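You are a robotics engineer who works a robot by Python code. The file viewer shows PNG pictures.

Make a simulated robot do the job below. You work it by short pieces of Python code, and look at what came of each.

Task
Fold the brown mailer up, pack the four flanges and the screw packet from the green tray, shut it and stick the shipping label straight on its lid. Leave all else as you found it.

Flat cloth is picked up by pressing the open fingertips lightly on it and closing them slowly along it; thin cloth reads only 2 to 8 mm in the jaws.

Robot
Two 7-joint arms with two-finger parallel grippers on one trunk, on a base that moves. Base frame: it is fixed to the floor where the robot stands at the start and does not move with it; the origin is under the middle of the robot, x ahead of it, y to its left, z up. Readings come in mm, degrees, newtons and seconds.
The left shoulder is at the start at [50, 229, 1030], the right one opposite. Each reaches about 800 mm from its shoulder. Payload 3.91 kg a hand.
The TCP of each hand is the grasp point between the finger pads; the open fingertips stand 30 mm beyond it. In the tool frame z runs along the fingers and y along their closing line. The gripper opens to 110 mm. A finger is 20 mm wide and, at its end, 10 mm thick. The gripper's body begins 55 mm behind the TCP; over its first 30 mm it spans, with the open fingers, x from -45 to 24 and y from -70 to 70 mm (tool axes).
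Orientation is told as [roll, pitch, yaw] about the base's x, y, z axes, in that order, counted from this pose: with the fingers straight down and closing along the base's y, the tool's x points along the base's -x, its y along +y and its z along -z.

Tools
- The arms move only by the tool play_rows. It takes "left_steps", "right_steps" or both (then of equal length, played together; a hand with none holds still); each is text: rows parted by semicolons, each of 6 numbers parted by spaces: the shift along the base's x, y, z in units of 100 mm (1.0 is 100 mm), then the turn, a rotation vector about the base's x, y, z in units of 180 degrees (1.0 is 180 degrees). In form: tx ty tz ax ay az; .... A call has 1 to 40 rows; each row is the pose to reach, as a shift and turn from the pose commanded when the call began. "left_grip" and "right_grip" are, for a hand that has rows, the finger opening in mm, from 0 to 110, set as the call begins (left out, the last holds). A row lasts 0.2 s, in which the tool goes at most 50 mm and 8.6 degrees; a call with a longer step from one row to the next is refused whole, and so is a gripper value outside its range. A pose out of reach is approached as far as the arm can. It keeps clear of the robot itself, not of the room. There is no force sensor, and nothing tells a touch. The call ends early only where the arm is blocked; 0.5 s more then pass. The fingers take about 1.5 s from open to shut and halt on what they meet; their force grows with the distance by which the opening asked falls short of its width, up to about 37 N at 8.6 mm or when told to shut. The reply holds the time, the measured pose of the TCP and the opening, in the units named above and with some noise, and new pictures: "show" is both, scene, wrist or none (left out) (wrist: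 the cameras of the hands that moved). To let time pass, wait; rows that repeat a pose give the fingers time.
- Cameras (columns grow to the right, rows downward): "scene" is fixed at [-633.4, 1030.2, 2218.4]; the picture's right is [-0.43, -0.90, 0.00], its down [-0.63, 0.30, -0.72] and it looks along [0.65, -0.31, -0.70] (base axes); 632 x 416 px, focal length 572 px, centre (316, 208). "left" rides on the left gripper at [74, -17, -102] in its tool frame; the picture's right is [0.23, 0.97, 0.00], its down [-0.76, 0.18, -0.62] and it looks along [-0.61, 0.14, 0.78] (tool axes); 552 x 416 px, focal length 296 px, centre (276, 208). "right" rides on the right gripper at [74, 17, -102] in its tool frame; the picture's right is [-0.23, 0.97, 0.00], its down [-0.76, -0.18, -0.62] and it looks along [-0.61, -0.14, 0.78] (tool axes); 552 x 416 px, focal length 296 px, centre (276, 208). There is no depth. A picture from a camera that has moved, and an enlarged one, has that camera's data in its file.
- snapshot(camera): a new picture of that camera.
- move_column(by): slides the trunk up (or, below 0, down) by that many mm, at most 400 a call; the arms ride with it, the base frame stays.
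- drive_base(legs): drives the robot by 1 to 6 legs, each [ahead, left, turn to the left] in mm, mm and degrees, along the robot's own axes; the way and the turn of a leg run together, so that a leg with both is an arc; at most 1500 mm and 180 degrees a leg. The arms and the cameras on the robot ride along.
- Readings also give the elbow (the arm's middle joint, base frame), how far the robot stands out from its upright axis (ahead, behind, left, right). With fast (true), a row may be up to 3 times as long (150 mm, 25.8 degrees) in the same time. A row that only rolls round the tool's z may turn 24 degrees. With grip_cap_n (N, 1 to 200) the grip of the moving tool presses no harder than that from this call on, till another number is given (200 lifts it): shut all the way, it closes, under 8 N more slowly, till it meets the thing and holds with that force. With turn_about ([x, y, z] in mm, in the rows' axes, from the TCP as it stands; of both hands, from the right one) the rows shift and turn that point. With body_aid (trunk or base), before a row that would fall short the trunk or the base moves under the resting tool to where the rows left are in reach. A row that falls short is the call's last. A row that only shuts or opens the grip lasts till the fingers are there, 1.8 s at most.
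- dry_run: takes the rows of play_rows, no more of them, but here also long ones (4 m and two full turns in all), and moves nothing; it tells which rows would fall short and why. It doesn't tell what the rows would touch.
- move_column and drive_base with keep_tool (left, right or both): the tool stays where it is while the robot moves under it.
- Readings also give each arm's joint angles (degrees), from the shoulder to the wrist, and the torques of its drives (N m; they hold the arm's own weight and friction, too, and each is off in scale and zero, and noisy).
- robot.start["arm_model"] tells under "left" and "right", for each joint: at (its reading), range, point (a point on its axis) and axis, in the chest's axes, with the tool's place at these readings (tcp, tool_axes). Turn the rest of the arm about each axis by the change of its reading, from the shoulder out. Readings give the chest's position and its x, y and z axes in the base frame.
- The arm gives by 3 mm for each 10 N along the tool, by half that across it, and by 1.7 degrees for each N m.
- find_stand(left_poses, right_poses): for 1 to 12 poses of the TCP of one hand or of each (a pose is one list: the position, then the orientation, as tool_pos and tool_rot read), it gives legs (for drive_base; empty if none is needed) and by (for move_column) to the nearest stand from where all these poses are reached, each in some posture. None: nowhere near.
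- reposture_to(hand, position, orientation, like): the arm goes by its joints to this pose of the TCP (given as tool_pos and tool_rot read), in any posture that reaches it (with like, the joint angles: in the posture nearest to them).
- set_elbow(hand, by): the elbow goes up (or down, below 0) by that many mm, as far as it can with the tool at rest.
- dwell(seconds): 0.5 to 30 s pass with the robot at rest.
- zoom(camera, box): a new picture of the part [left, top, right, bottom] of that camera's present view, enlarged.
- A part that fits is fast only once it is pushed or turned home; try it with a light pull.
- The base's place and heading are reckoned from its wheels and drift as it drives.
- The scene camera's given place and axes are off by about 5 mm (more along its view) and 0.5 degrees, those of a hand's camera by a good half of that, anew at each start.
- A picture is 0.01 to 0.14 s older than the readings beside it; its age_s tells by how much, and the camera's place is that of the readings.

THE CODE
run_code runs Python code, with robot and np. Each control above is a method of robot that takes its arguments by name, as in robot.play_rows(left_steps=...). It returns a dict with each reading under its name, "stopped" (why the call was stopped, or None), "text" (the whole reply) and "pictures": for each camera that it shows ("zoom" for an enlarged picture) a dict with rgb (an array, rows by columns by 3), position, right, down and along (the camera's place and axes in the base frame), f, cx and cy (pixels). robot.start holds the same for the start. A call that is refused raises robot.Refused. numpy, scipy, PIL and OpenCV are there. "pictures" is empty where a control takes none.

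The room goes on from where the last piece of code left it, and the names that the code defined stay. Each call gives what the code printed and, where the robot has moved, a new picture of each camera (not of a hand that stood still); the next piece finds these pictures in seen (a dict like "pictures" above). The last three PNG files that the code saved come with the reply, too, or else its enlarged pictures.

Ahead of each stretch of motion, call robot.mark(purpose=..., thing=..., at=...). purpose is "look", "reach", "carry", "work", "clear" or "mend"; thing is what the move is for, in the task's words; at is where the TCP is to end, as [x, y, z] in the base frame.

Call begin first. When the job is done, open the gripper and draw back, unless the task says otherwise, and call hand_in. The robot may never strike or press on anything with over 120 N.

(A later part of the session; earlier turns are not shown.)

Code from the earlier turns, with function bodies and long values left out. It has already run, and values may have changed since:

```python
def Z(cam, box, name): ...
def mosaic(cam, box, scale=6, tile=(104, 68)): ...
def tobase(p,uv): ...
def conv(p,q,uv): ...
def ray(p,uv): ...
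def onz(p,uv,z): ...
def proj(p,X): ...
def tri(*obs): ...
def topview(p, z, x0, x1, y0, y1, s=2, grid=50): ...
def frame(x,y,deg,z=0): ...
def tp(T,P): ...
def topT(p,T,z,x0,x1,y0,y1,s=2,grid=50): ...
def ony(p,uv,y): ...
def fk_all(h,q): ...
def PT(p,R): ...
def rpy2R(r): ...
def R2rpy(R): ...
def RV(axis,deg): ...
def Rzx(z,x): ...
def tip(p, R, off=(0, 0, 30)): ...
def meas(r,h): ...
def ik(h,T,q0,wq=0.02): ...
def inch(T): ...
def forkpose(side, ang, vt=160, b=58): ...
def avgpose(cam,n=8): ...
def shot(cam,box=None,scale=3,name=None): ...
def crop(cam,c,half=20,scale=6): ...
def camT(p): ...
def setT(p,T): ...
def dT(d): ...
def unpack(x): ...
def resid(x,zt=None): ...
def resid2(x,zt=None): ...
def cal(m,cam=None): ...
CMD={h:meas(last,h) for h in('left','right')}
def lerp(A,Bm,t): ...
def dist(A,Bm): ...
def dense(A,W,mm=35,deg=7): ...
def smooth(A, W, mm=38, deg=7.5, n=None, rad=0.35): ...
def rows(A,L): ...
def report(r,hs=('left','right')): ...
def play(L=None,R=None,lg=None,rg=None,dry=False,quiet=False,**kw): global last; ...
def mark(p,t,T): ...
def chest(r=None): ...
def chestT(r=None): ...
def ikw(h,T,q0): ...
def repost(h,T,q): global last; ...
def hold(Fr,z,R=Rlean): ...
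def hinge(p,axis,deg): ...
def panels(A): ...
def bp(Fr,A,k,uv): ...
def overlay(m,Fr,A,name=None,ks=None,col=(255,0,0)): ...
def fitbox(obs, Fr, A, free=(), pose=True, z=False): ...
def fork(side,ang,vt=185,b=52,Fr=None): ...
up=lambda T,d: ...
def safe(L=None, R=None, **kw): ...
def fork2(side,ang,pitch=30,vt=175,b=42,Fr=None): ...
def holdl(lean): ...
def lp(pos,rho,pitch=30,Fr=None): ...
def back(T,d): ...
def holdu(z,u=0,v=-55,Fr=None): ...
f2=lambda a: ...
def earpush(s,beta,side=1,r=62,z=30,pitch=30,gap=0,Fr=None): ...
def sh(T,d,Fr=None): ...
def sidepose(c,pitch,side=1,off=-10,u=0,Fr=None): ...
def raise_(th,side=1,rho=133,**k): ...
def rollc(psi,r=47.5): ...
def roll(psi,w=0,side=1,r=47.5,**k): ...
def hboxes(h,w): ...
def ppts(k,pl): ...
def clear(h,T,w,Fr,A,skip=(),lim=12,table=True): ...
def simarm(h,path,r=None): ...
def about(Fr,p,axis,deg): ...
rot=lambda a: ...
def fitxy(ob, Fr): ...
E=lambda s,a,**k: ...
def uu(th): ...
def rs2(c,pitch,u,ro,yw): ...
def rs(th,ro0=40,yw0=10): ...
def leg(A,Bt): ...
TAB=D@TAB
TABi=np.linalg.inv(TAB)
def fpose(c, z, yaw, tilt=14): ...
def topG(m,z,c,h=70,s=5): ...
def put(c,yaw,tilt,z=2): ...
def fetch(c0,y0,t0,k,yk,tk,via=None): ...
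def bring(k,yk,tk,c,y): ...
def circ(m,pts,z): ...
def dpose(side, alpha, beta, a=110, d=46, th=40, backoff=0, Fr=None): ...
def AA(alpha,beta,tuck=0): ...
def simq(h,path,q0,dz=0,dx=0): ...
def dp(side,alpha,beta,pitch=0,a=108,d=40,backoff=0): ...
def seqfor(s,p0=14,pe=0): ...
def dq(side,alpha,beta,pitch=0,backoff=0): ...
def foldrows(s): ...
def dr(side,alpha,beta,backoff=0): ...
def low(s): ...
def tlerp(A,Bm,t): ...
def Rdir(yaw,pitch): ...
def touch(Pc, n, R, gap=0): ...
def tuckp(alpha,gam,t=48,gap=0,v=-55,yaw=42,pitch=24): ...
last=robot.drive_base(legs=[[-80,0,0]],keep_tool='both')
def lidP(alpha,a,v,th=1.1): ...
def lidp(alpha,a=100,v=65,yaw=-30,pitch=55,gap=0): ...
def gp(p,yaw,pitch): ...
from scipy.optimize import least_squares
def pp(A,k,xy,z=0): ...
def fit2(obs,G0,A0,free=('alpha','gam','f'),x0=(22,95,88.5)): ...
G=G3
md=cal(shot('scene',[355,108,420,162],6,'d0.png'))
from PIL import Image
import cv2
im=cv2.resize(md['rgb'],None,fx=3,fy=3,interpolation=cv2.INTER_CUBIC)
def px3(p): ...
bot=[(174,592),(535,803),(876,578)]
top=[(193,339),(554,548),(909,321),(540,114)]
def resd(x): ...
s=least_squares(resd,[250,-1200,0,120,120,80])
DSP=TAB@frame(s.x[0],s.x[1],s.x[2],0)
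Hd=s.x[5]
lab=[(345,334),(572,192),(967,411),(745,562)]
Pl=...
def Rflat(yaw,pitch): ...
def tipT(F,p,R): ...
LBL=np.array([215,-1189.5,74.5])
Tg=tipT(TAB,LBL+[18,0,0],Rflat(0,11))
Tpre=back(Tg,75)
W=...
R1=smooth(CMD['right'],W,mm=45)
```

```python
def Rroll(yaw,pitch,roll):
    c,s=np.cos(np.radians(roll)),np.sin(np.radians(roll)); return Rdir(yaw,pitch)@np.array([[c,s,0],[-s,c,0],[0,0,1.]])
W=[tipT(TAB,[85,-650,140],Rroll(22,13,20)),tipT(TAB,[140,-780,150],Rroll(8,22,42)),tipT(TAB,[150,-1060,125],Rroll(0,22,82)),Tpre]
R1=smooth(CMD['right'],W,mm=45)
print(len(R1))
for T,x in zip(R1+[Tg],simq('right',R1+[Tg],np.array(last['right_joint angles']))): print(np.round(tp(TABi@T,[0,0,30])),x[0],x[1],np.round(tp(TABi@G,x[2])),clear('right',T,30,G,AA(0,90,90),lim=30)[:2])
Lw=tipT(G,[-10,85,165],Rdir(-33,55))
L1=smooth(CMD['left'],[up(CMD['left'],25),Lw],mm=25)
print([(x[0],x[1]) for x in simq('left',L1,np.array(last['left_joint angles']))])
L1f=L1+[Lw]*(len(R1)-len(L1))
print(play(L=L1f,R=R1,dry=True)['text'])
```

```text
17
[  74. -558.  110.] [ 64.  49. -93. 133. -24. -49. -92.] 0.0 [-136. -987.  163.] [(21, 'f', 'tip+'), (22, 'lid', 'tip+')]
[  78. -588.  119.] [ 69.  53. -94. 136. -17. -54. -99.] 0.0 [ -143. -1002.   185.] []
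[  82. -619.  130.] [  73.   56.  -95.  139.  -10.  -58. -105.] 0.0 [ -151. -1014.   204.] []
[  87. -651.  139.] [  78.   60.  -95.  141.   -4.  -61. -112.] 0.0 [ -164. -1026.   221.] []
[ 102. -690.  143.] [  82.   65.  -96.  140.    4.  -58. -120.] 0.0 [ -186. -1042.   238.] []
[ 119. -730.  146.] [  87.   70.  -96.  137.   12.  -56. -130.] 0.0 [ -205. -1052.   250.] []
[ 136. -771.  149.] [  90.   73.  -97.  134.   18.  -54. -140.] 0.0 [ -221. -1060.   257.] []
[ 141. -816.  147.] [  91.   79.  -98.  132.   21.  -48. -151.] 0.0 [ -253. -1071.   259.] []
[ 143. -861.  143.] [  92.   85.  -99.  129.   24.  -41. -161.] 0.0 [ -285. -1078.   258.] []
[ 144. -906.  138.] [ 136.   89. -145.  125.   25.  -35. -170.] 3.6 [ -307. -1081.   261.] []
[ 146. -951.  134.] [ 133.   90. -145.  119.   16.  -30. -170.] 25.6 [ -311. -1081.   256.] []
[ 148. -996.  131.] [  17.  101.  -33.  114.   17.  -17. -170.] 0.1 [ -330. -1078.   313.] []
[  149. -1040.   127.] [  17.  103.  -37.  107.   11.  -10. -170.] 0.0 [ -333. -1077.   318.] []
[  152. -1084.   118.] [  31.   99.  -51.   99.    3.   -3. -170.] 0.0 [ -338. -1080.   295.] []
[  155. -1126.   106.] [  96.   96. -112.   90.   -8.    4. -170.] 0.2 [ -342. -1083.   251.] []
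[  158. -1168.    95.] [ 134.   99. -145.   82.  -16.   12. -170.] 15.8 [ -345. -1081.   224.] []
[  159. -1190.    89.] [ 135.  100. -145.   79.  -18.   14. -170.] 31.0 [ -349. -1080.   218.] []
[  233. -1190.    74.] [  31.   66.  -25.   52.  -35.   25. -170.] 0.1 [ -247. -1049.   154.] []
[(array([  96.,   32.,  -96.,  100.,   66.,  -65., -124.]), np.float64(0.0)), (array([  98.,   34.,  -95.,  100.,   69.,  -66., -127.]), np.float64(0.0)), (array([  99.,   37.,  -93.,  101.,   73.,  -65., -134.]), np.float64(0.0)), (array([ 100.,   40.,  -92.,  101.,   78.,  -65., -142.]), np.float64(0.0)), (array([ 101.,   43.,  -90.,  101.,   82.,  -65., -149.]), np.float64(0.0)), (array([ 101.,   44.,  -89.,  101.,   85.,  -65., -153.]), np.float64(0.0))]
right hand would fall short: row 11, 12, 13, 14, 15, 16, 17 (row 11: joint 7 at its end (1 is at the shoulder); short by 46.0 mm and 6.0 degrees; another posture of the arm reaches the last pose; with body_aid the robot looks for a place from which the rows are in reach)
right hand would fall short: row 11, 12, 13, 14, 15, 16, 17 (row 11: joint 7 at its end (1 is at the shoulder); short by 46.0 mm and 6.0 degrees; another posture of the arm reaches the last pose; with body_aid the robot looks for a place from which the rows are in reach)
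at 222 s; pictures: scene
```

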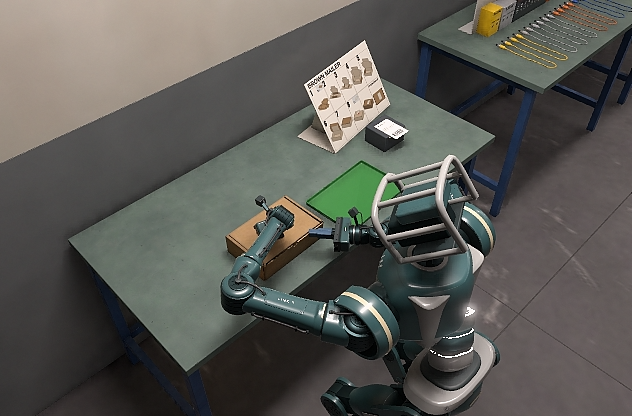

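```python
Tg=tipT(TAB,LBL+[18,0,0],Rroll(0,12,-90))
Tpre=tipT(TAB,LBL+[-45,0,32],Rroll(0,17,-90))
W=[tipT(TAB,[88,-650,140],Rroll(22,13,-20)),tipT(TAB,[140,-780,150],Rroll(8,20,-42)),tipT(TAB,[150,-1060,130],Rroll(0,19,-82)),Tpre]
R1=smooth(CMD['right'],W,mm=45)
print(len(R1))
Tpl=tipT(G,[-39,-10,92],Rroll(0,14,-90))
Rb=smooth(Tg,[tipT(TAB,LBL+[-20,0,45],Rroll(0,12,-90)),tipT(TAB,[170,-1080,150],Rroll(0,12,-90)),tipT(TAB,[150,-700,165],Rroll(0,12,-90)),up(Tpl,50),Tpl],mm=45)
path=R1+[Tg]+Rb
for T,x in zip(path,simq('right',path,np.array(last['right_joint angles']))): print(np.round(tp(TABi@T,[0,0,30])),x[0],x[1],np.round(tp(TABi@G,x[2])),clear('right',T,10,G,AA(0,90,90),lim=30)[:3])
L1f=L1+[Lw]*(len(R1)-len(L1))
print(play(L=L1f,R=R1,dry=True)['text'])
print(play(R=R1[::2]+[Tg]+Rb,dry=True)['text'])
```

```text
19
[  74. -556.  109.] [ 62.  48. -91. 132. -25. -49. -87.] 0.0 [-138. -985.  155.] [(20, 'f', 'tip+'), (24, 'lid', 'tip+'), (24, 'tuck', 'tip+')]
[  78. -581.  118.] [ 63.  51. -89. 135. -20. -53. -85.] 0.0 [-147. -997.  163.] [(27, 'f', 'tip+'), (29, 'lid', 'tip+'), (29, 'tuck', 'tip+')]
[  82. -607.  126.] [ 64.  54. -87. 138. -14. -56. -82.] 0.0 [ -155. -1008.   173.] []
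[  86. -633.  134.] [ 65.  57. -85. 140.  -8. -59. -80.] 0.0 [ -164. -1018.   183.] []
[  92. -660.  141.] [ 66.  61. -82. 141.  -2. -61. -77.] 0.0 [ -177. -1029.   194.] []
[ 105. -691.  143.] [ 66.  65. -80. 140.   2. -59. -72.] 0.0 [ -192. -1040.   203.] []
[ 117. -722.  146.] [ 67.  68. -78. 138.   7. -58. -68.] 0.0 [ -207. -1049.   211.] []
[ 129. -752.  148.] [ 68.  71. -76. 136.  12. -57. -65.] 0.0 [ -219. -1056.   219.] []
[ 140. -786.  149.] [ 68.  74. -75. 133.  17. -54. -62.] 0.0 [ -235. -1063.   227.] []
[ 142. -829.  147.] [ 67.  81. -74. 131.  17. -46. -56.] 0.0 [ -268. -1074.   238.] []
[ 143. -872.  144.] [ 66.  87. -75. 128.  17. -39. -50.] 0.0 [ -296. -1080.   250.] []
[ 145. -915.  141.] [ 65.  91. -75. 124.  17. -31. -43.] 0.0 [ -318. -1082.   259.] []
[ 147. -958.  138.] [ 65.  95. -77. 119.  18. -24. -38.] 0.0 [ -334. -1082.   266.] []
[  148. -1001.   134.] [ 65.  97. -78. 113.  21. -18. -35.] 0.0 [ -344. -1083.   270.] []
[  149. -1044.   131.] [ 63.  98. -76. 107.  28. -11. -35.] 0.0 [ -349. -1082.   274.] []
[  154. -1086.   125.] [ 50.  97. -66.  99.  36.  -4. -39.] 0.0 [ -343. -1082.   280.] []
[  160. -1127.   118.] [ 27.  97. -47.  89.  26.   5. -25.] 0.0 [ -329. -1081.   285.] []
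[  167. -1169.   110.] [ 21.  92. -40.  77.   7.  13.  -6.] 0.0 [ -317. -1082.   265.] []
[  170. -1190.   107.] [ 23.  89. -40.  71.  -3.  17.   3.] 0.0 [ -310. -1081.   249.] []
[  233. -1190.    75.] [ 41.  71. -45.  52. -15.  22.   0.] 0.0 [ -245. -1058.   181.] []
[  219. -1190.    91.] [ 37.  75. -44.  58. -12.  20.   1.] 0.0 [ -264. -1067.   196.] []
[  193. -1179.   122.] [ 30.  85. -41.  70.  -0.  16.  -3.] 0.0 [ -298. -1079.   232.] []
[  183. -1138.   134.] [ 34.  91. -50.  83.  31.   8. -30.] 0.1 [ -316. -1082.   260.] []
[  174. -1096.   145.] [ 17.  98. -37.  94. 101.   8. -95.] 0.1 [ -324. -1080.   292.] []
[  169. -1053.   151.] [  -3.  107.  -25.  103.  126.   19. -111.] 0.0 [ -309. -1070.   343.] []
[  166. -1009.   153.] [ -12.  114.  -19.  111.  138.   28. -117.] 0.0 [ -289. -1057.   373.] []
[ 164. -966.  155.] [ -18.  119.  -14.  117.  147.   36. -122.] 0.0 [ -268. -1043.   394.] []
[ 162. -922.  156.] [ -24.  125.   -8.  123.  155.   44. -125.] 0.0 [ -243. -1026.   411.] []
[ 159. -878.  158.] [ -30.  133.   -2.  127.  162.   52. -124.] 0.0 [-211. -997.  431.] []
[ 157. -834.  160.] [ -34.  145.   -2.  130.  162.   60. -113.] 15.2 [-176. -947.  459.] []
[ 155. -790.  161.] [ -38.  145.    3.  132.  162.   64. -115.] 36.8 [-163. -944.  449.] []
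[ 152. -746.  163.] [ -64.  124.   37.  133.  162.   70. -147.] 55.0 [ -160. -1018.   326.] []
[ 150. -702.  164.] [ -64.  132.   36.  133.  162.   75. -142.] 71.5 [-133. -991.  339.] []
[ 148. -658.  161.] [ -64.  139.   35.  132.  162.   77. -138.] 89.9 [-110. -961.  351.] []
[ 146. -614.  156.] [ -64.  145.   34.  131.  162.   77. -134.] 110.1 [ -93. -935.  359.] []
[ 145. -571.  151.] [ -64.  145.   37.  131.  162.   74. -135.] 133.9 [ -93. -935.  360.] []
[ 143. -527.  147.] [ -64.  145.   39.  130.  162.   70. -135.] 161.1 [ -93. -934.  360.] []
[ 142. -505.  116.] [ -64.  145.   38.  130.  162.   67. -134.] 177.2 [ -93. -934.  360.] [(21, 'lid', 'tip+'), (24, 'lid', 'shank+'), (27, 'tuck', 'shank+')]
[ 142. -505.   94.] [ -64.  145.   37.  130.  162.   66. -133.] 180.2 [ -93. -935.  360.] [(0, 'lid', 'tip+'), (2, 'lid', 'shank+'), (6, 'tuck', 'shank+')]
every row is in reach
every row is in reach
every row is in reach
every row is in reach
at 222 s; pictures: scene
```

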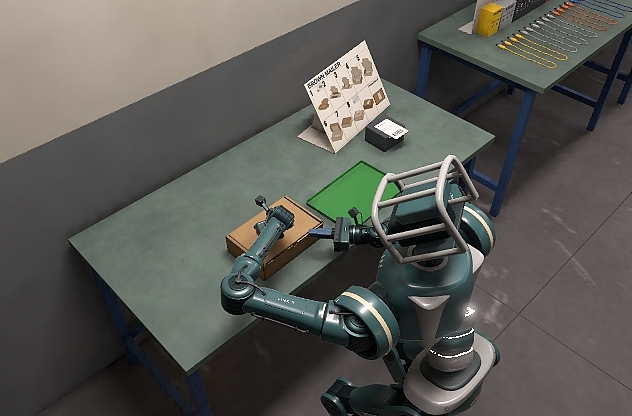

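```python
mark('reach','shipping label',Tpre)
r=safe(L=L1f,R=R1,rg=30)
m=cal(shot('scene',[215,175,335,290],6,'s0.png'))
overlay(m,G,AA(0,90,90),'s1.png',ks=['lid'])
mr=cal(shot('right',[0,0,552,416],2,'r0.png'))
ml=cal(shot('left',[0,0,552,280],2,'l0.png'))
```

```text
left pos [538.3 689.5 969.8] err [ 0.17 -0.89 -1.97] ang 0.4 w 0.0 q [ 102   44  -90  102   84  -64 -152] elb [ 182  877 1090]
right pos [784.9 -62.2 892.2] err [-0.01 -3.02 -2.94] ang 0.2 w 30.1 q [  1  87 -15  70  -9  18   6] elb [ 322 -105 1020]
t 226.4 stopped None chest [70.9, 374.4, 1040.7]
at 226 s; pictures: scene, right, left, s1.png, r0.png, l0.png
```

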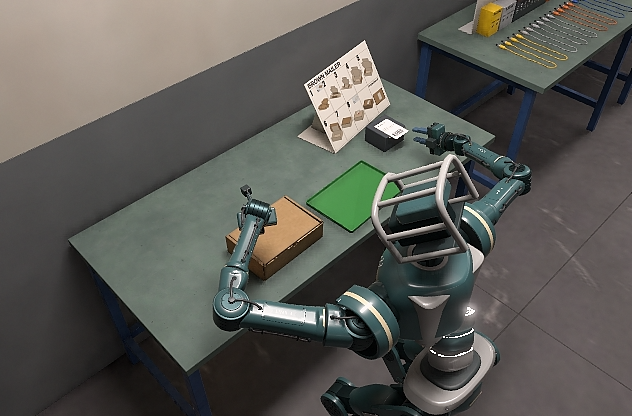

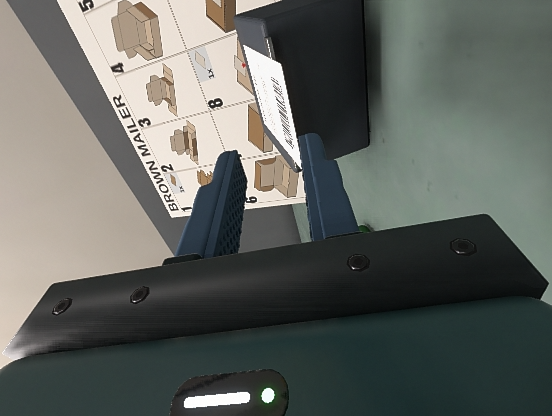

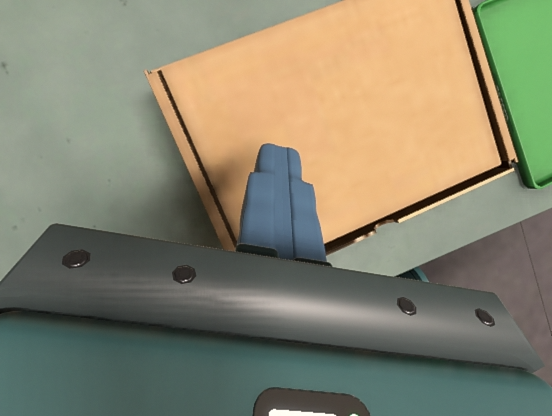

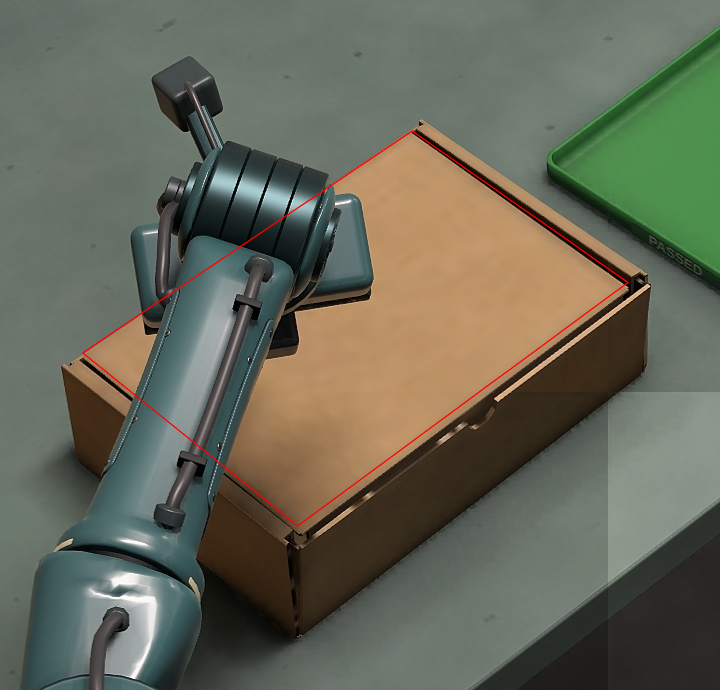

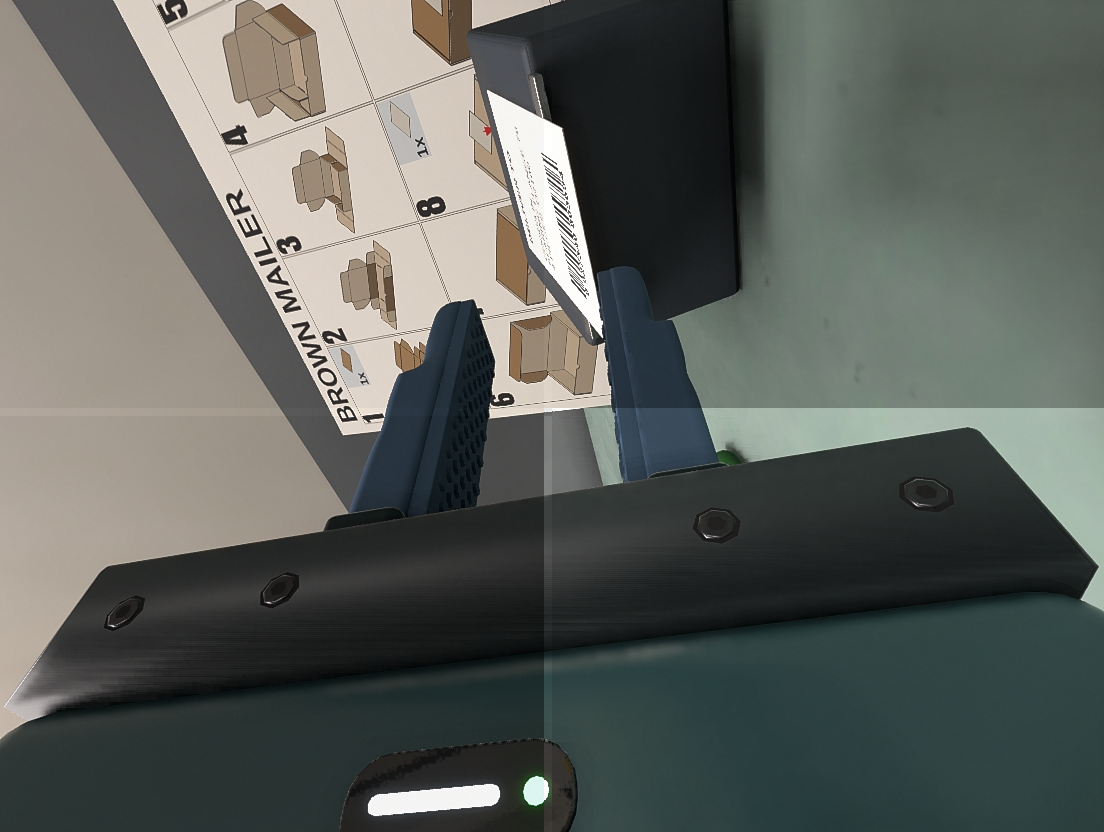

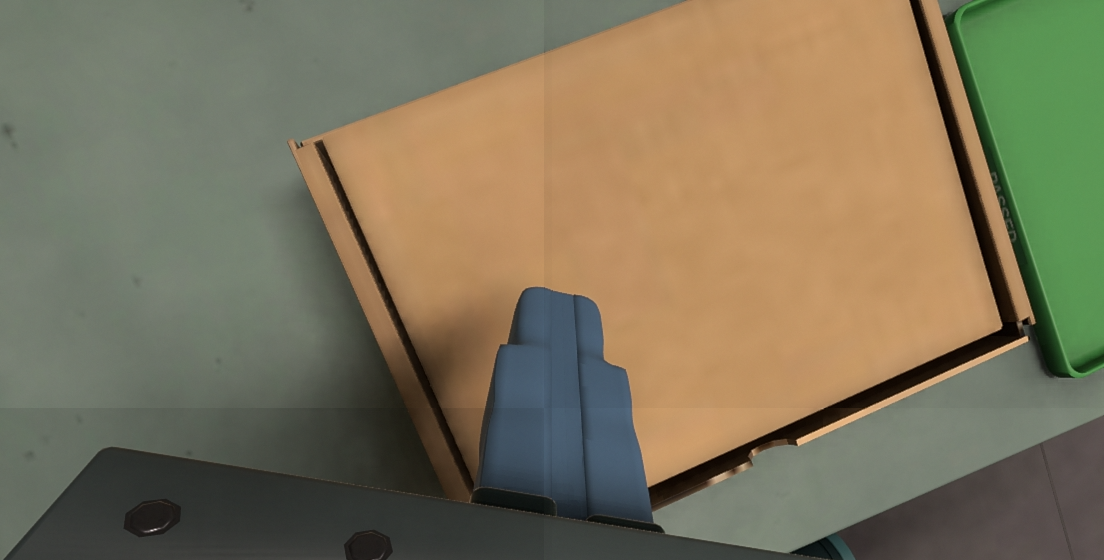

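```python
mz=cal(shot('right',[215,5,385,185],5,'r1.png'))
md=cal(shot('scene',[355,108,445,162],6,'d0.png'))
Image.fromarray(cv2.resize(md['rgb'],None,fx=2,fy=2,interpolation=cv2.INTER_CUBIC)).save('d1.png')
print(np.round(tp(TABi@meas(last,'right'),[0,0,30]),1))
```

```text
[  169.  -1192.3   103.6]
at 226 s; pictures: r1.png, d0.png, d1.png
```

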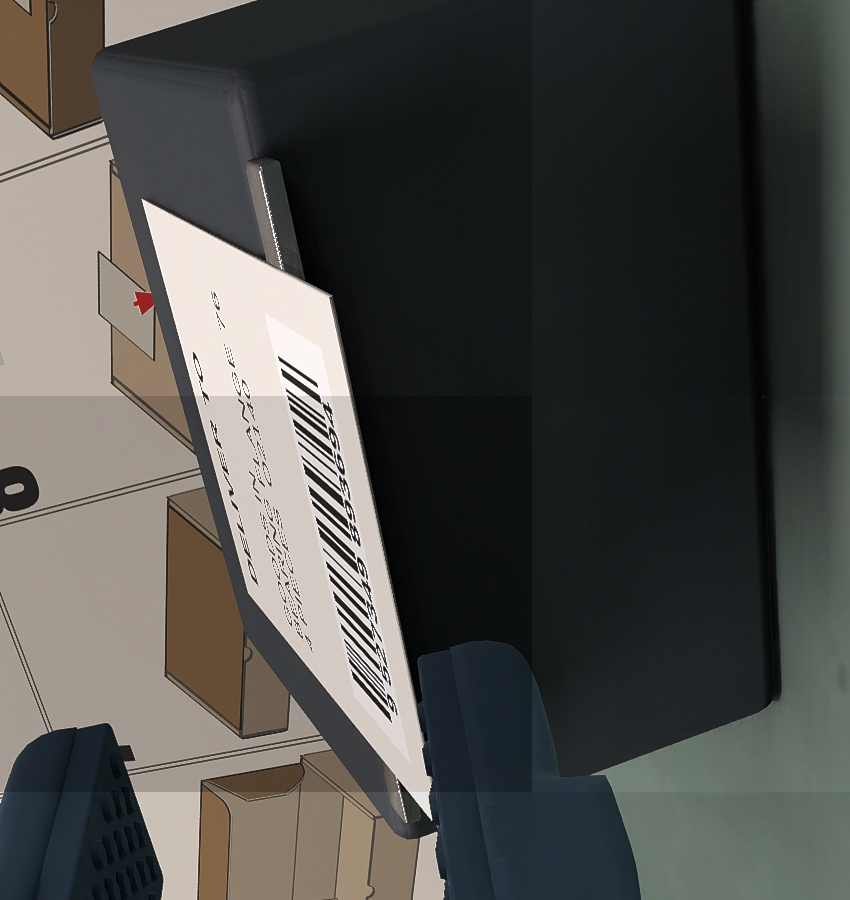

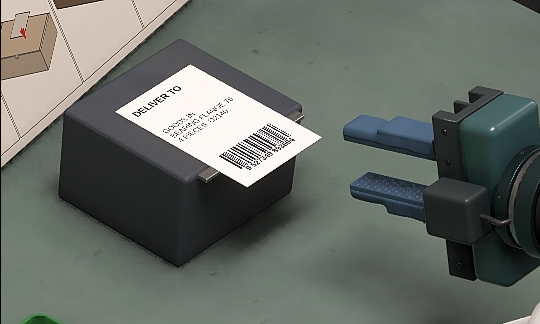

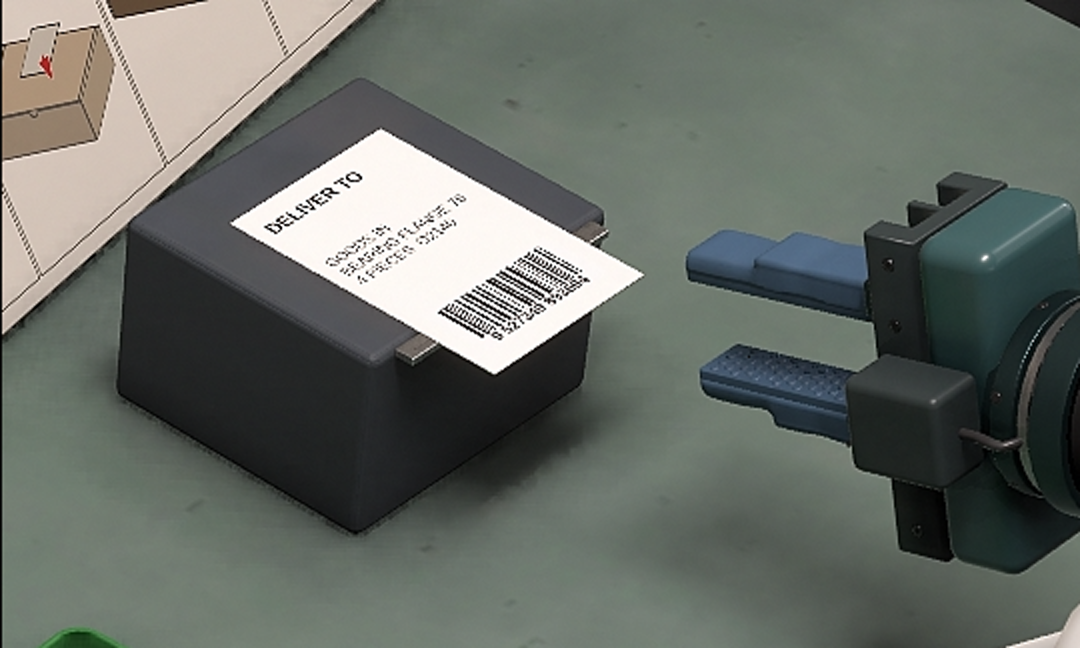

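```python
pr=[(248,593),(142,199),(331,296),(432,821)]   # far-left, far-right, near-right, near-left
ps=[px3(p) for p in lab]
for a,b in zip(pr,ps):
    X=tri((mz,a),(md,b)); X=X[0] if isinstance(X,tuple) else X
    print(np.round(tp(TABi,X),1))
def lc(x): 
    F=TAB@frame(x[0],x[1],x[3],x[2]); L,W=x[4],x[5]
    return tp(F,[[L,W/2,0],[L,-W/2,0],[0,-W/2,0],[0,W/2,0]])
def rr(x,ws=1):
    C=lc(x); o=[]
    for X,a,b in zip(C,pr,ps):
        o+=list((np.ravel(proj(mz,X))[:2]-a)*np.linalg.norm(X-mz['position'])/mz['f'])
        o+=list(ws*(np.ravel(proj(md,X))[:2]-b)*np.linalg.norm(X-md['position'])/md['f'])
    return np.array(o)
s=least_squares(rr,[215,-1190,74,0,114,76]); print(np.round(s.x,1),np.round(rr(s.x),1))
s2=least_squares(lambda x:rr(list(x)+[114.5,76.3],0),[215,-1190,74,0]); print(np.round(s2.x,1),np.round(rr(list(s2.x)+[114.5,76.3],0),1))
print('bar',np.round(tp(TABi,onz(mz,(257,165),TAB[2,3]+s2.x[2]-1)),1), 'base',np.round(tp(TABi,onz(mz,(777,700),TAB[2,3])),1))
# where the scene camera sees the hand's finger tips against the readings
Tm=meas(last,'right')
print([np.round(np.ravel(proj(md,tp(Tm,p)))[:2]*2) for p in ([10,15,30],[-10,15,30],[10,-25,30],[-10,-25,30],[10,-15,30])])
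```

```text
[  329.1 -1149.4    76.6]
[  328.  -1224.8    77.1]
[  214.3 -1225.5    77. ]
[  215.7 -1151.5    76.4]
[  215.  -1188.2    76.8     0.4   113.5    74.8] [ 0.4 -0.1  1.  -0.7  0.3 -0.3 -0.7 -0.2  0.7 -0.2 -0.7 -1.1  2.2  1.8  0.1 -1.9]
[  223.9 -1185.7    75.6     0.4] [-0.1 -0.6 -0.  -0.  -0.   0.4 -0.  -0.  -0.6 -0.1 -0.  -0.   0.8  0.2 -0.  -0. ]
bar [  248.8 -1236.     74.6] base [  254.8 -1127.1     0. ]
[array([723., 337.]), array([683., 364.]), array([708., 225.]), array([669., 251.]), array([712., 253.])]
at 226 s; pictures: none, as the robot has not moved
```

```python
Tm=meas(last,'right'); Ti=np.linalg.inv(Tm)
def ray(p,uv):
    d=np.array(p['along'])+np.array(p['right'])*(uv[0]-p['cx'])/p['f']+np.array(p['down'])*(uv[1]-p['cy'])/p['f']; return np.array(p['position']),d
for uv in((970,428),(107,566),(1098,566),(7,710)):
    o,d=ray(mr,uv); o=tp(Ti,o); d=Ti[:3,:3]@d
    print(uv,np.round(o+d*(-55-o[2])/d[2],1),np.round(o+d*(24-o[0])/d[0],1))
LBL=np.array([220,-1187.2,76.2])
Tg=tipT(TAB,LBL+[17.5,0,0],Rroll(0.4,4,-90))
print(clear('right',Tg,30,G,AA(0,90,90),lim=60))
CMD['right']=meas(last,'right')
R2=smooth(CMD['right'],[tipT(TAB,LBL+[-18,0,5],Rroll(0.4,6,-90)),Tg],mm=20,deg=5)
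for T,x in zip(R2,simq('right',R2,np.array(last['right_joint angles']))): print(np.round(tp(TABi@T,[0,0,30])),x[0],x[1],np.round(tp(TABi@G,x[2])))
print(play(R=R2,dry=True)['text'])
```

```text
(970, 428) [ 23.6  53.2 -55. ] [ 24.   52.9 -55.4]
(107, 566) [ 24.2 -56.2 -55. ] [ 24.  -56.5 -54.8]
(1098, 566) [ -6.7  75.3 -55. ] [ 24.   53.5 -74. ]
(7, 710) [  -7.3 -101.3  -55. ] [ 24.  -56.1 -74.2]
[(22, 'table', 'rail'), (26, 'table', 'house'), (45, 'table', 'wrist'), (48, 'table', 'cam')]
[  177. -1191.    99.] [  4.  83. -15.  69. -11.  18.   4.] 0.0 [ -308. -1080.   219.]
[  191. -1189.    89.] [ 10.  75. -14.  65. -14.  20.  -2.] 0.0 [ -296. -1071.   179.]
[  209. -1187.    81.] [ 17.  68. -15.  59. -16.  23.  -6.] 0.0 [ -276. -1058.   152.]
[  228. -1187.    78.] [ 25.  64. -19.  53. -19.  25.  -7.] 0.0 [ -254. -1048.   140.]
[  237. -1187.    76.] [ 29.  62. -20.  49. -21.  27.  -8.] 0.0 [ -241. -1042.   137.]
every row is in reach
every row is in reach
at 226 s; pictures: scene
```

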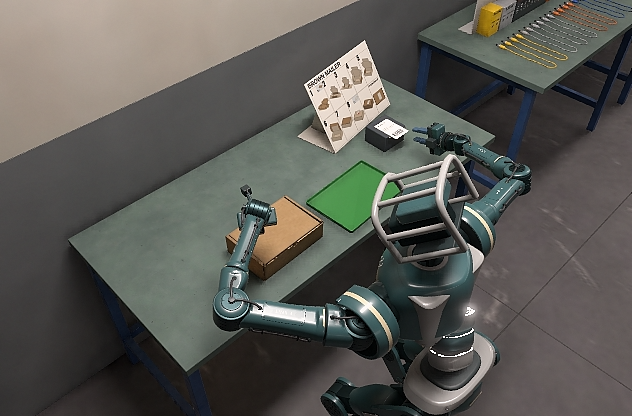

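```python
Tg=tipT(TAB,LBL+[17.5,0,0],Rroll(0.4,2,-90))
R2=smooth(CMD['right'],[tipT(TAB,LBL+[-18,0,4],Rroll(0.4,4,-90)),Tg],mm=22,deg=6)
mark('reach','shipping label',Tg)
r=safe(R=R2)
mz=cal(shot('right',[190,0,400,260],3.5,'r1.png'))
md=cal(shot('scene',[355,108,445,162],6,'d0.png'))
Image.fromarray(cv2.resize(md['rgb'],None,fx=2,fy=2,interpolation=cv2.INTER_CUBIC)).save('d1.png')
print(np.round(tp(TABi@meas(last,'right'),[0,0,30]),1))
```

```text
left pos [538.4 689.5 969.9] err [ 0.27 -0.89 -1.87] ang 0.4 w 0.0 q [ 102   44  -90  102   84  -64 -152] elb [ 184  880 1092]
right pos [847.2 -31.1 860.8] err [0.43 4.39 3.69] ang 0.4 w 30.1 q [ 30  61 -19  48 -18  28 -12] elb [378 -38 915]
t 227.9 stopped None chest [70.4, 375.0, 1040.5]
[  239.3 -1183.     79.8]
at 228 s; pictures: scene, right, r1.png, d0.png, d1.png
```

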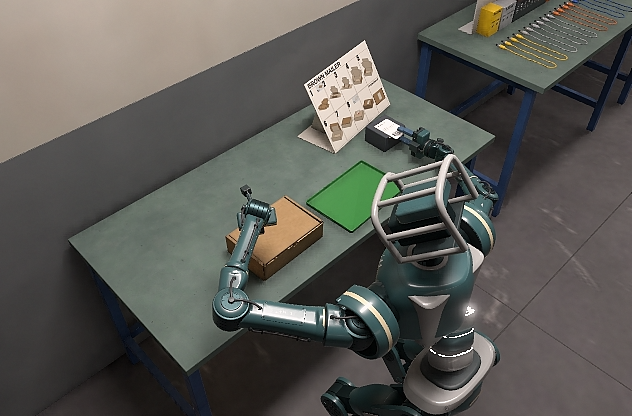

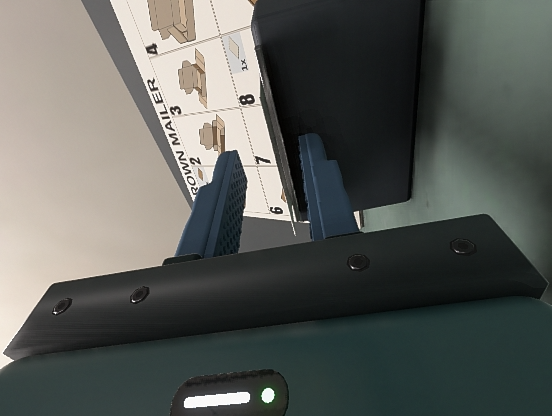

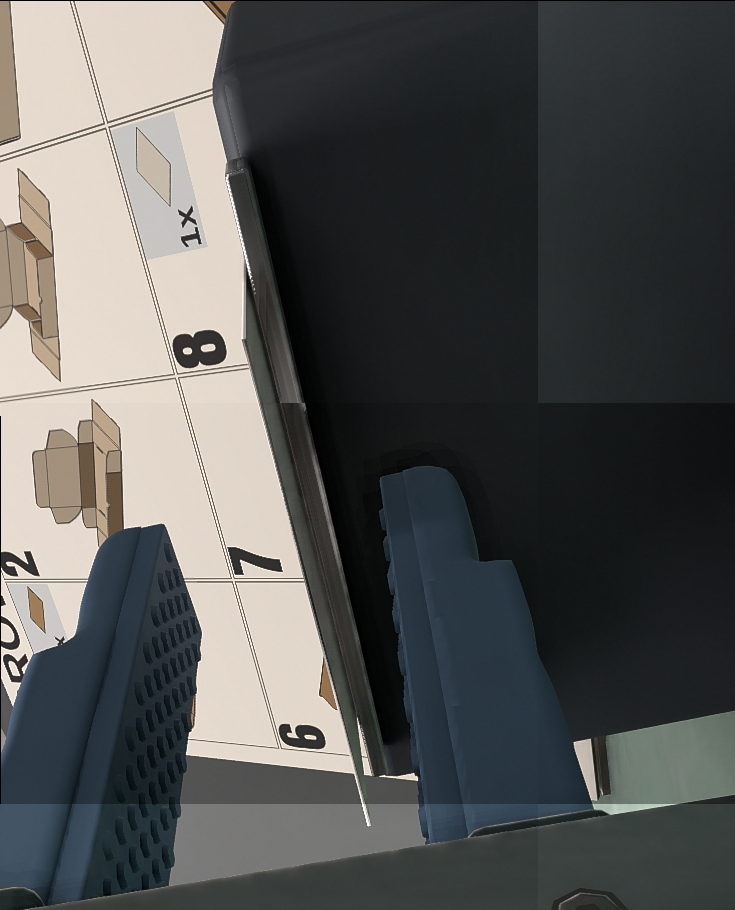

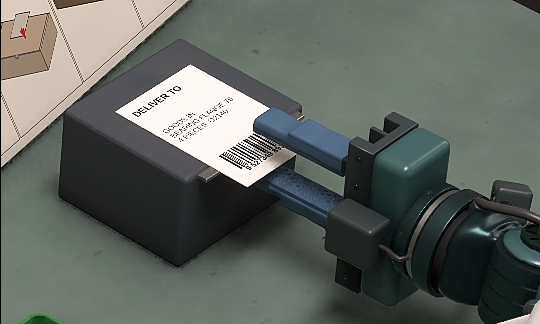

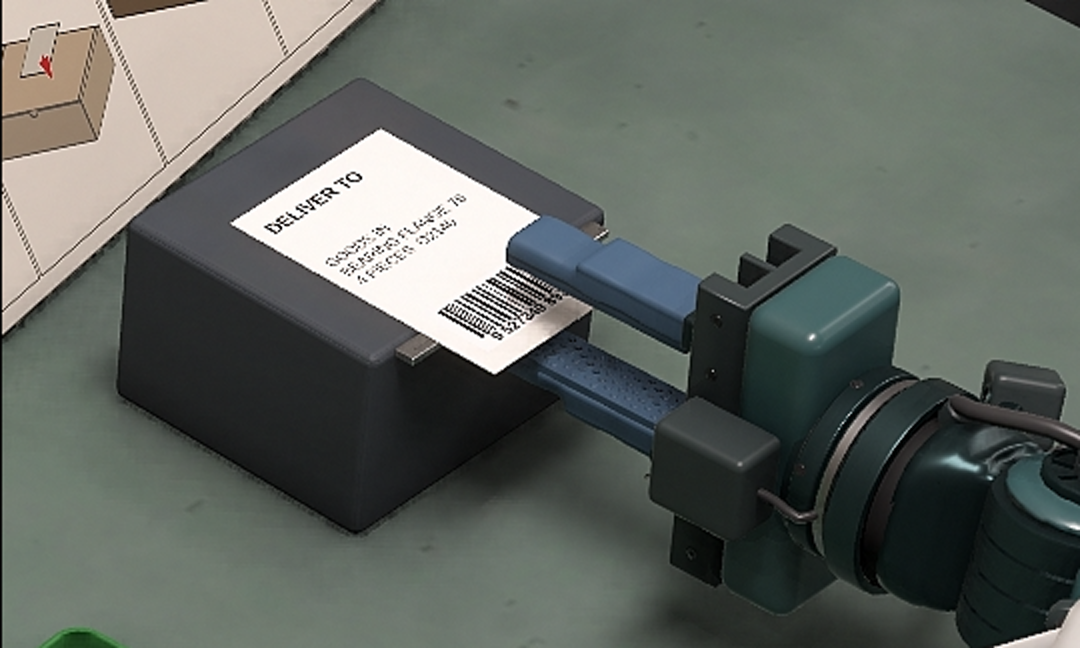

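```python
Tm=meas(last,'right'); Ti=np.linalg.inv(Tm)
mz0=None
def fitend(x):
    F=TAB@frame(x[0],x[1],0.4,x[2]); o=[]
    for c,a in(([0,-37.6,0],(243.5,341)),([0,37.6,0],(369,825))):
        X=tp(F,c); o+=list((np.ravel(proj(mz,X))[:2]-a)*np.linalg.norm(X-mz['position'])/mz['f'])
    return np.array(o)
s=least_squares(fitend,[220,-1187,76]); print(np.round(s.x,1),np.round(fitend(s.x),2),'tool',np.round(tp(Ti@TAB,s.x),1))
for a,b in(((243.5,341),ps[2]),((369,825),ps[3])):
    X=tri((mz,a),(md,b)); X=X[0] if isinstance(X,tuple) else X
    print(np.round(tp(TABi,X),1),np.round(tp(Ti,X),1))
# bar's front corners
for a,b in(((236,172),(608/2,232/2)),((372,772),(413/2,362/2))):
    X=tri((mz,a),(md,b)); X=X[0] if isinstance(X,tuple) else X
    print('bar',np.round(tp(TABi,X),1),np.round(tp(Ti,X),1))
print([np.round(np.ravel(proj(mz,tp(Tm,p)))[:2]) for p in ([10,15,30],[10,-15,30],[-10,-15,30])])
```

```text
[  218.  -1187.     77.1] [-0.04  0.01  0.04 -0.01] tool [3.7 3.5 8.8]
[  314.7 -1289.     10.8] [106.8  66.4 106.4]
[  245.8 -1211.5    25.7] [28.5 53.9 38. ]
bar [  455.9 -1316.3   -10.7] [136.   82.8 248. ]
bar [  270.8 -1190.1    29.5] [ 7.4 49.1 63.1]
[array([384., 491.]), array([182., 534.]), array([219., 645.])]
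at 228 s; pictures: none, as the robot has not moved
```

```python
T=CMD['right'].copy(); T[:3,3]+=T[:3,:3]@np.array([3.5,3.4,-3.0])
mark('reach','shipping label',T)
r=safe(R=[T],rg=12)
mz=cal(shot('right',[190,0,400,260],3.5,'r1.png'))
print(np.round(tp(TABi@meas(last,'right'),[0,0,30]),1))
```

```text
left pos [538.4 689.5 969.8] err [ 0.27 -0.89 -1.97] ang 0.4 w 0.0 q [ 102   44  -90  102   84  -64 -152] elb [ 184  880 1092]
right pos [845.4 -37.1 857.7] err [0.4  2.73 3.88] ang 0.2 w 12.0 q [ 29  61 -19  48 -18  28 -12] elb [378 -40 911]
t 228.6 stopped None chest [70.4, 375.0, 1040.5]
[  235.7 -1188.3    76.7]
at 229 s; pictures: scene, right, r1.png
```

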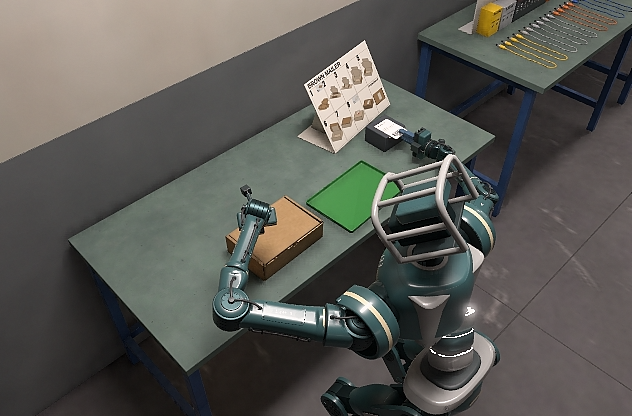

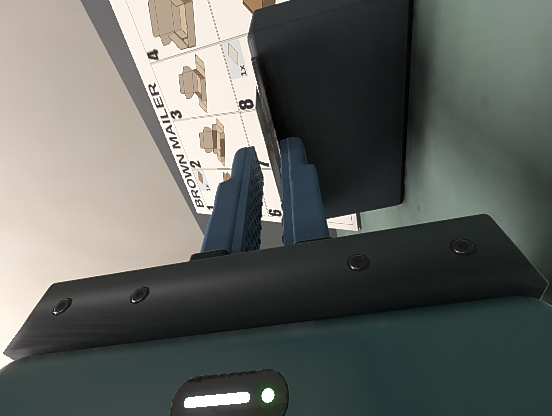

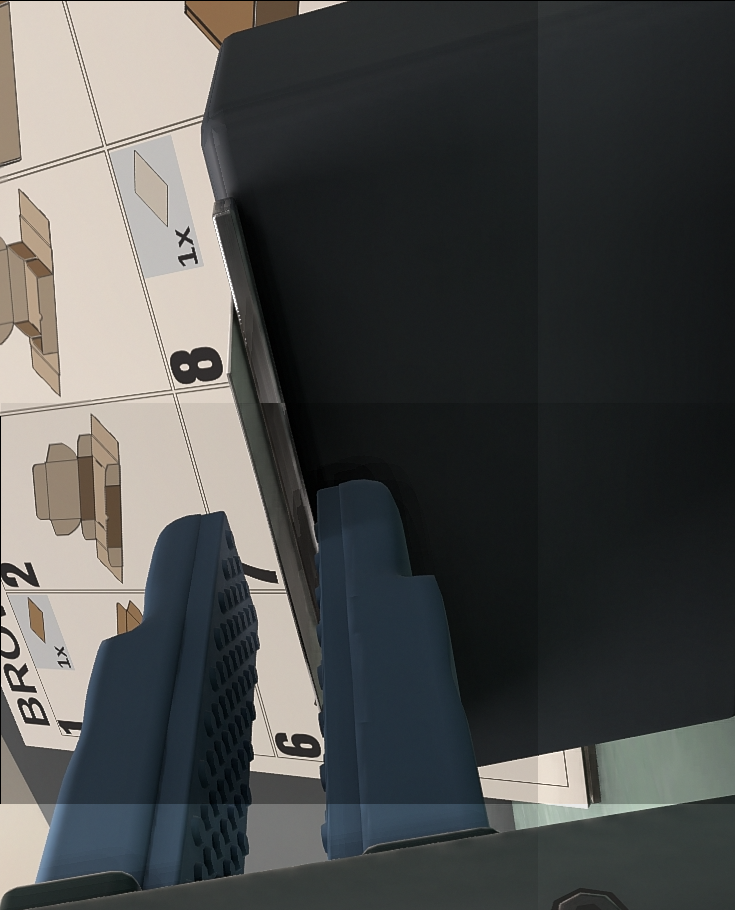

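```python
mark('reach','shipping label',CMD['right'])
r=safe(R=[CMD['right']],rg=0)
Tpinch=meas(last,'right')
if last['right_width']<2.5:
    T0=CMD['right']
    Rl=[sh(T0,[-4,0,4],TAB),sh(T0,[-14,0,16],TAB),sh(T0,[-30,2,36],TAB),sh(T0,[-42,6,52],TAB)]
    mark('carry','shipping label',Rl[-1])
    r=safe(R=Rl)
mz=cal(shot('right',[150,0,400,260],3.5,'r1.png'))
md=cal(shot('scene',[355,98,455,162],6,'d0.png'))
Image.fromarray(cv2.resize(md['rgb'],None,fx=2,fy=2,interpolation=cv2.INTER_CUBIC)).save('d1.png')
print(np.round(tp(TABi@meas(last,'right'),[0,0,30]),1))
```

```text
left pos [538.2 689.6 969.9] err [ 0.07 -0.79 -1.87] ang 0.4 w 0.0 q [ 102   44  -90  102   84  -64 -152] elb [ 184  880 1092]
right pos [845.3 -37.  857.7] err [0.3  2.83 3.88] ang 0.3 w 0.0 q [ 29  60 -18  47 -18  28 -13] elb [376 -42 912]
t 229.9 stopped None chest [70.2, 375.1, 1040.5]
left pos [538.4 689.5 969.8] err [ 0.27 -0.89 -1.97] ang 0.4 w 0.0 q [ 102   44  -90  102   84  -64 -152] elb [ 184  880 1092]
right pos [805.1 -45.8 909. ] err [1.74 2.14 3.18] ang 0.2 w 0.0 q [ 6 72 -5 67 -9 20 -9] elb [325 -88 948]
t 231.7 stopped None chest [70.4, 375.1, 1040.5]
[  194.8 -1183.2   128. ]
at 232 s; pictures: scene, right, r1.png, d0.png, d1.png
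```

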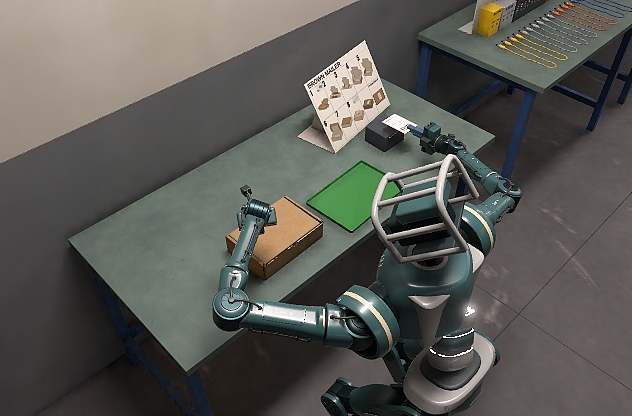

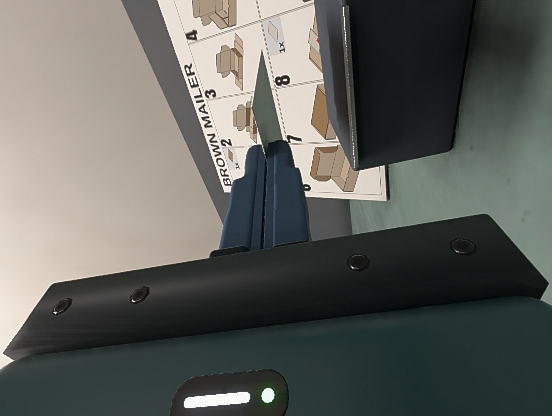

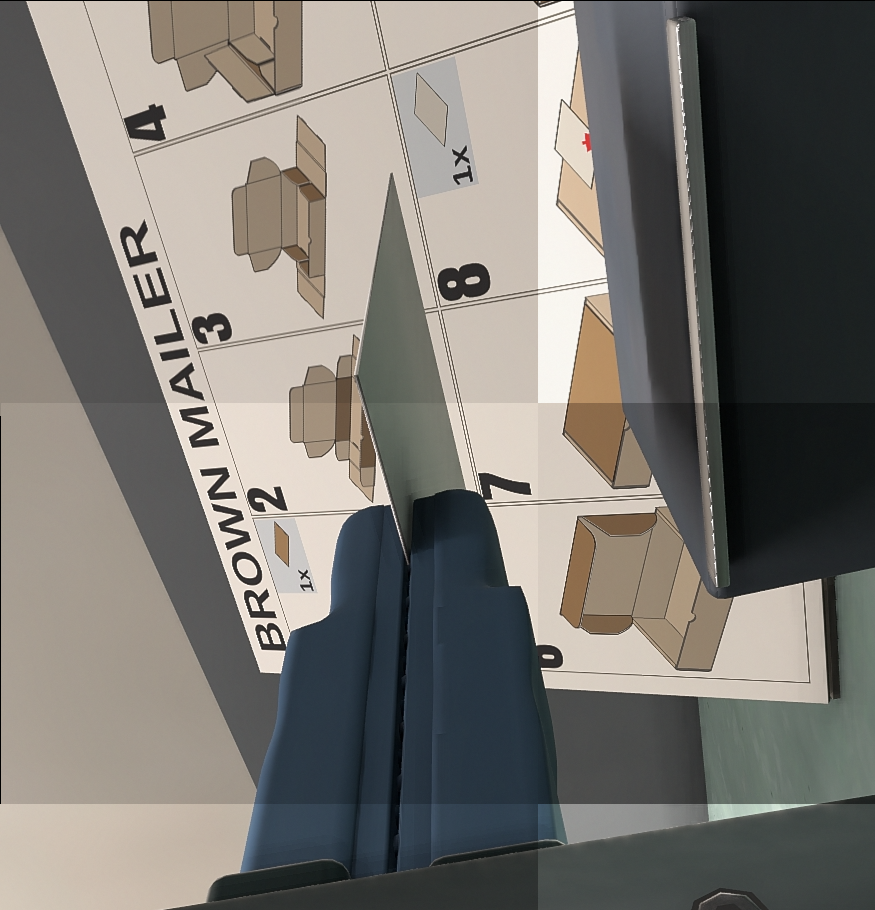

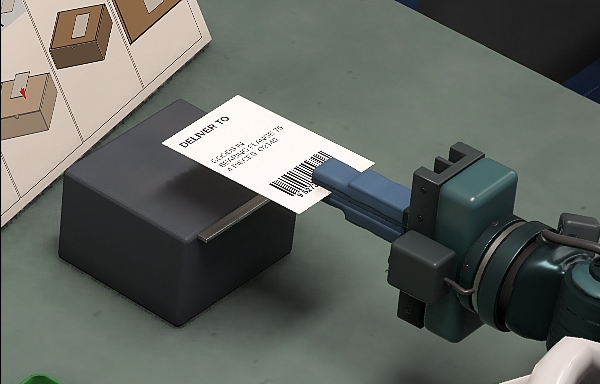

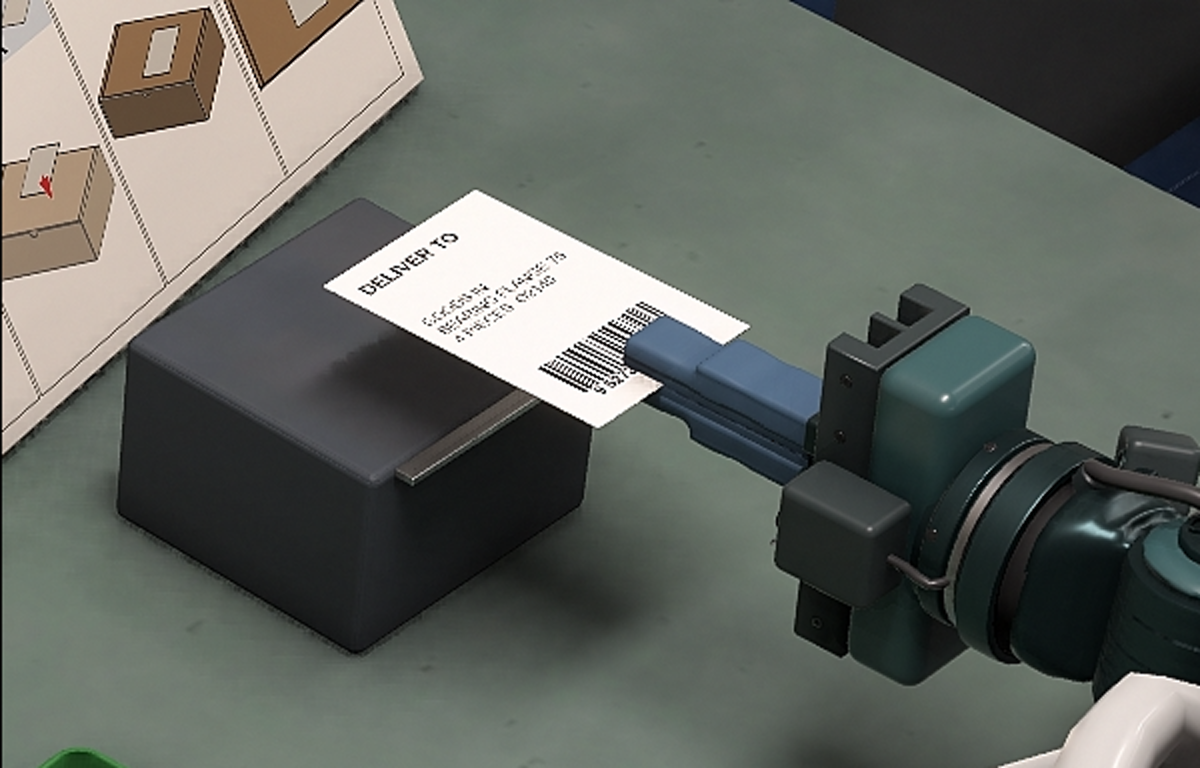

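```python
Tm=meas(last,'right'); Ti=np.linalg.inv(Tm)
def ontool(p,uv):
    o,d=ray(p,uv); o=tp(Ti,o); d=Ti[:3,:3]@d; return o+d*(0-o[1])/d[1]
for uv in((357,376),(391,173)): print('hand',np.round(ontool(mz,uv),1))
for uv in((324,287),(475,190),(750,327),(597,429)): print('scene',np.round(ontool(md,(np.array(uv)+.5)/2-.5),1))
mc=cal(shot('scene',[366,72,392,110],6,'c0.png'))
Image.fromarray(cv2.resize(mc['rgb'],None,fx=5,fy=5,interpolation=cv2.INTER_CUBIC)).save('c1.png')
```

```text
hand [37.1  0.   6.6]
hand [ 37.6   0.  115.4]
scene [-40.7   0.  121.6]
scene [ 35.6   0.  121.6]
scene [34.6  0.   7.2]
scene [-42.2   0.    7.9]
at 232 s; pictures: c0.png, c1.png
```

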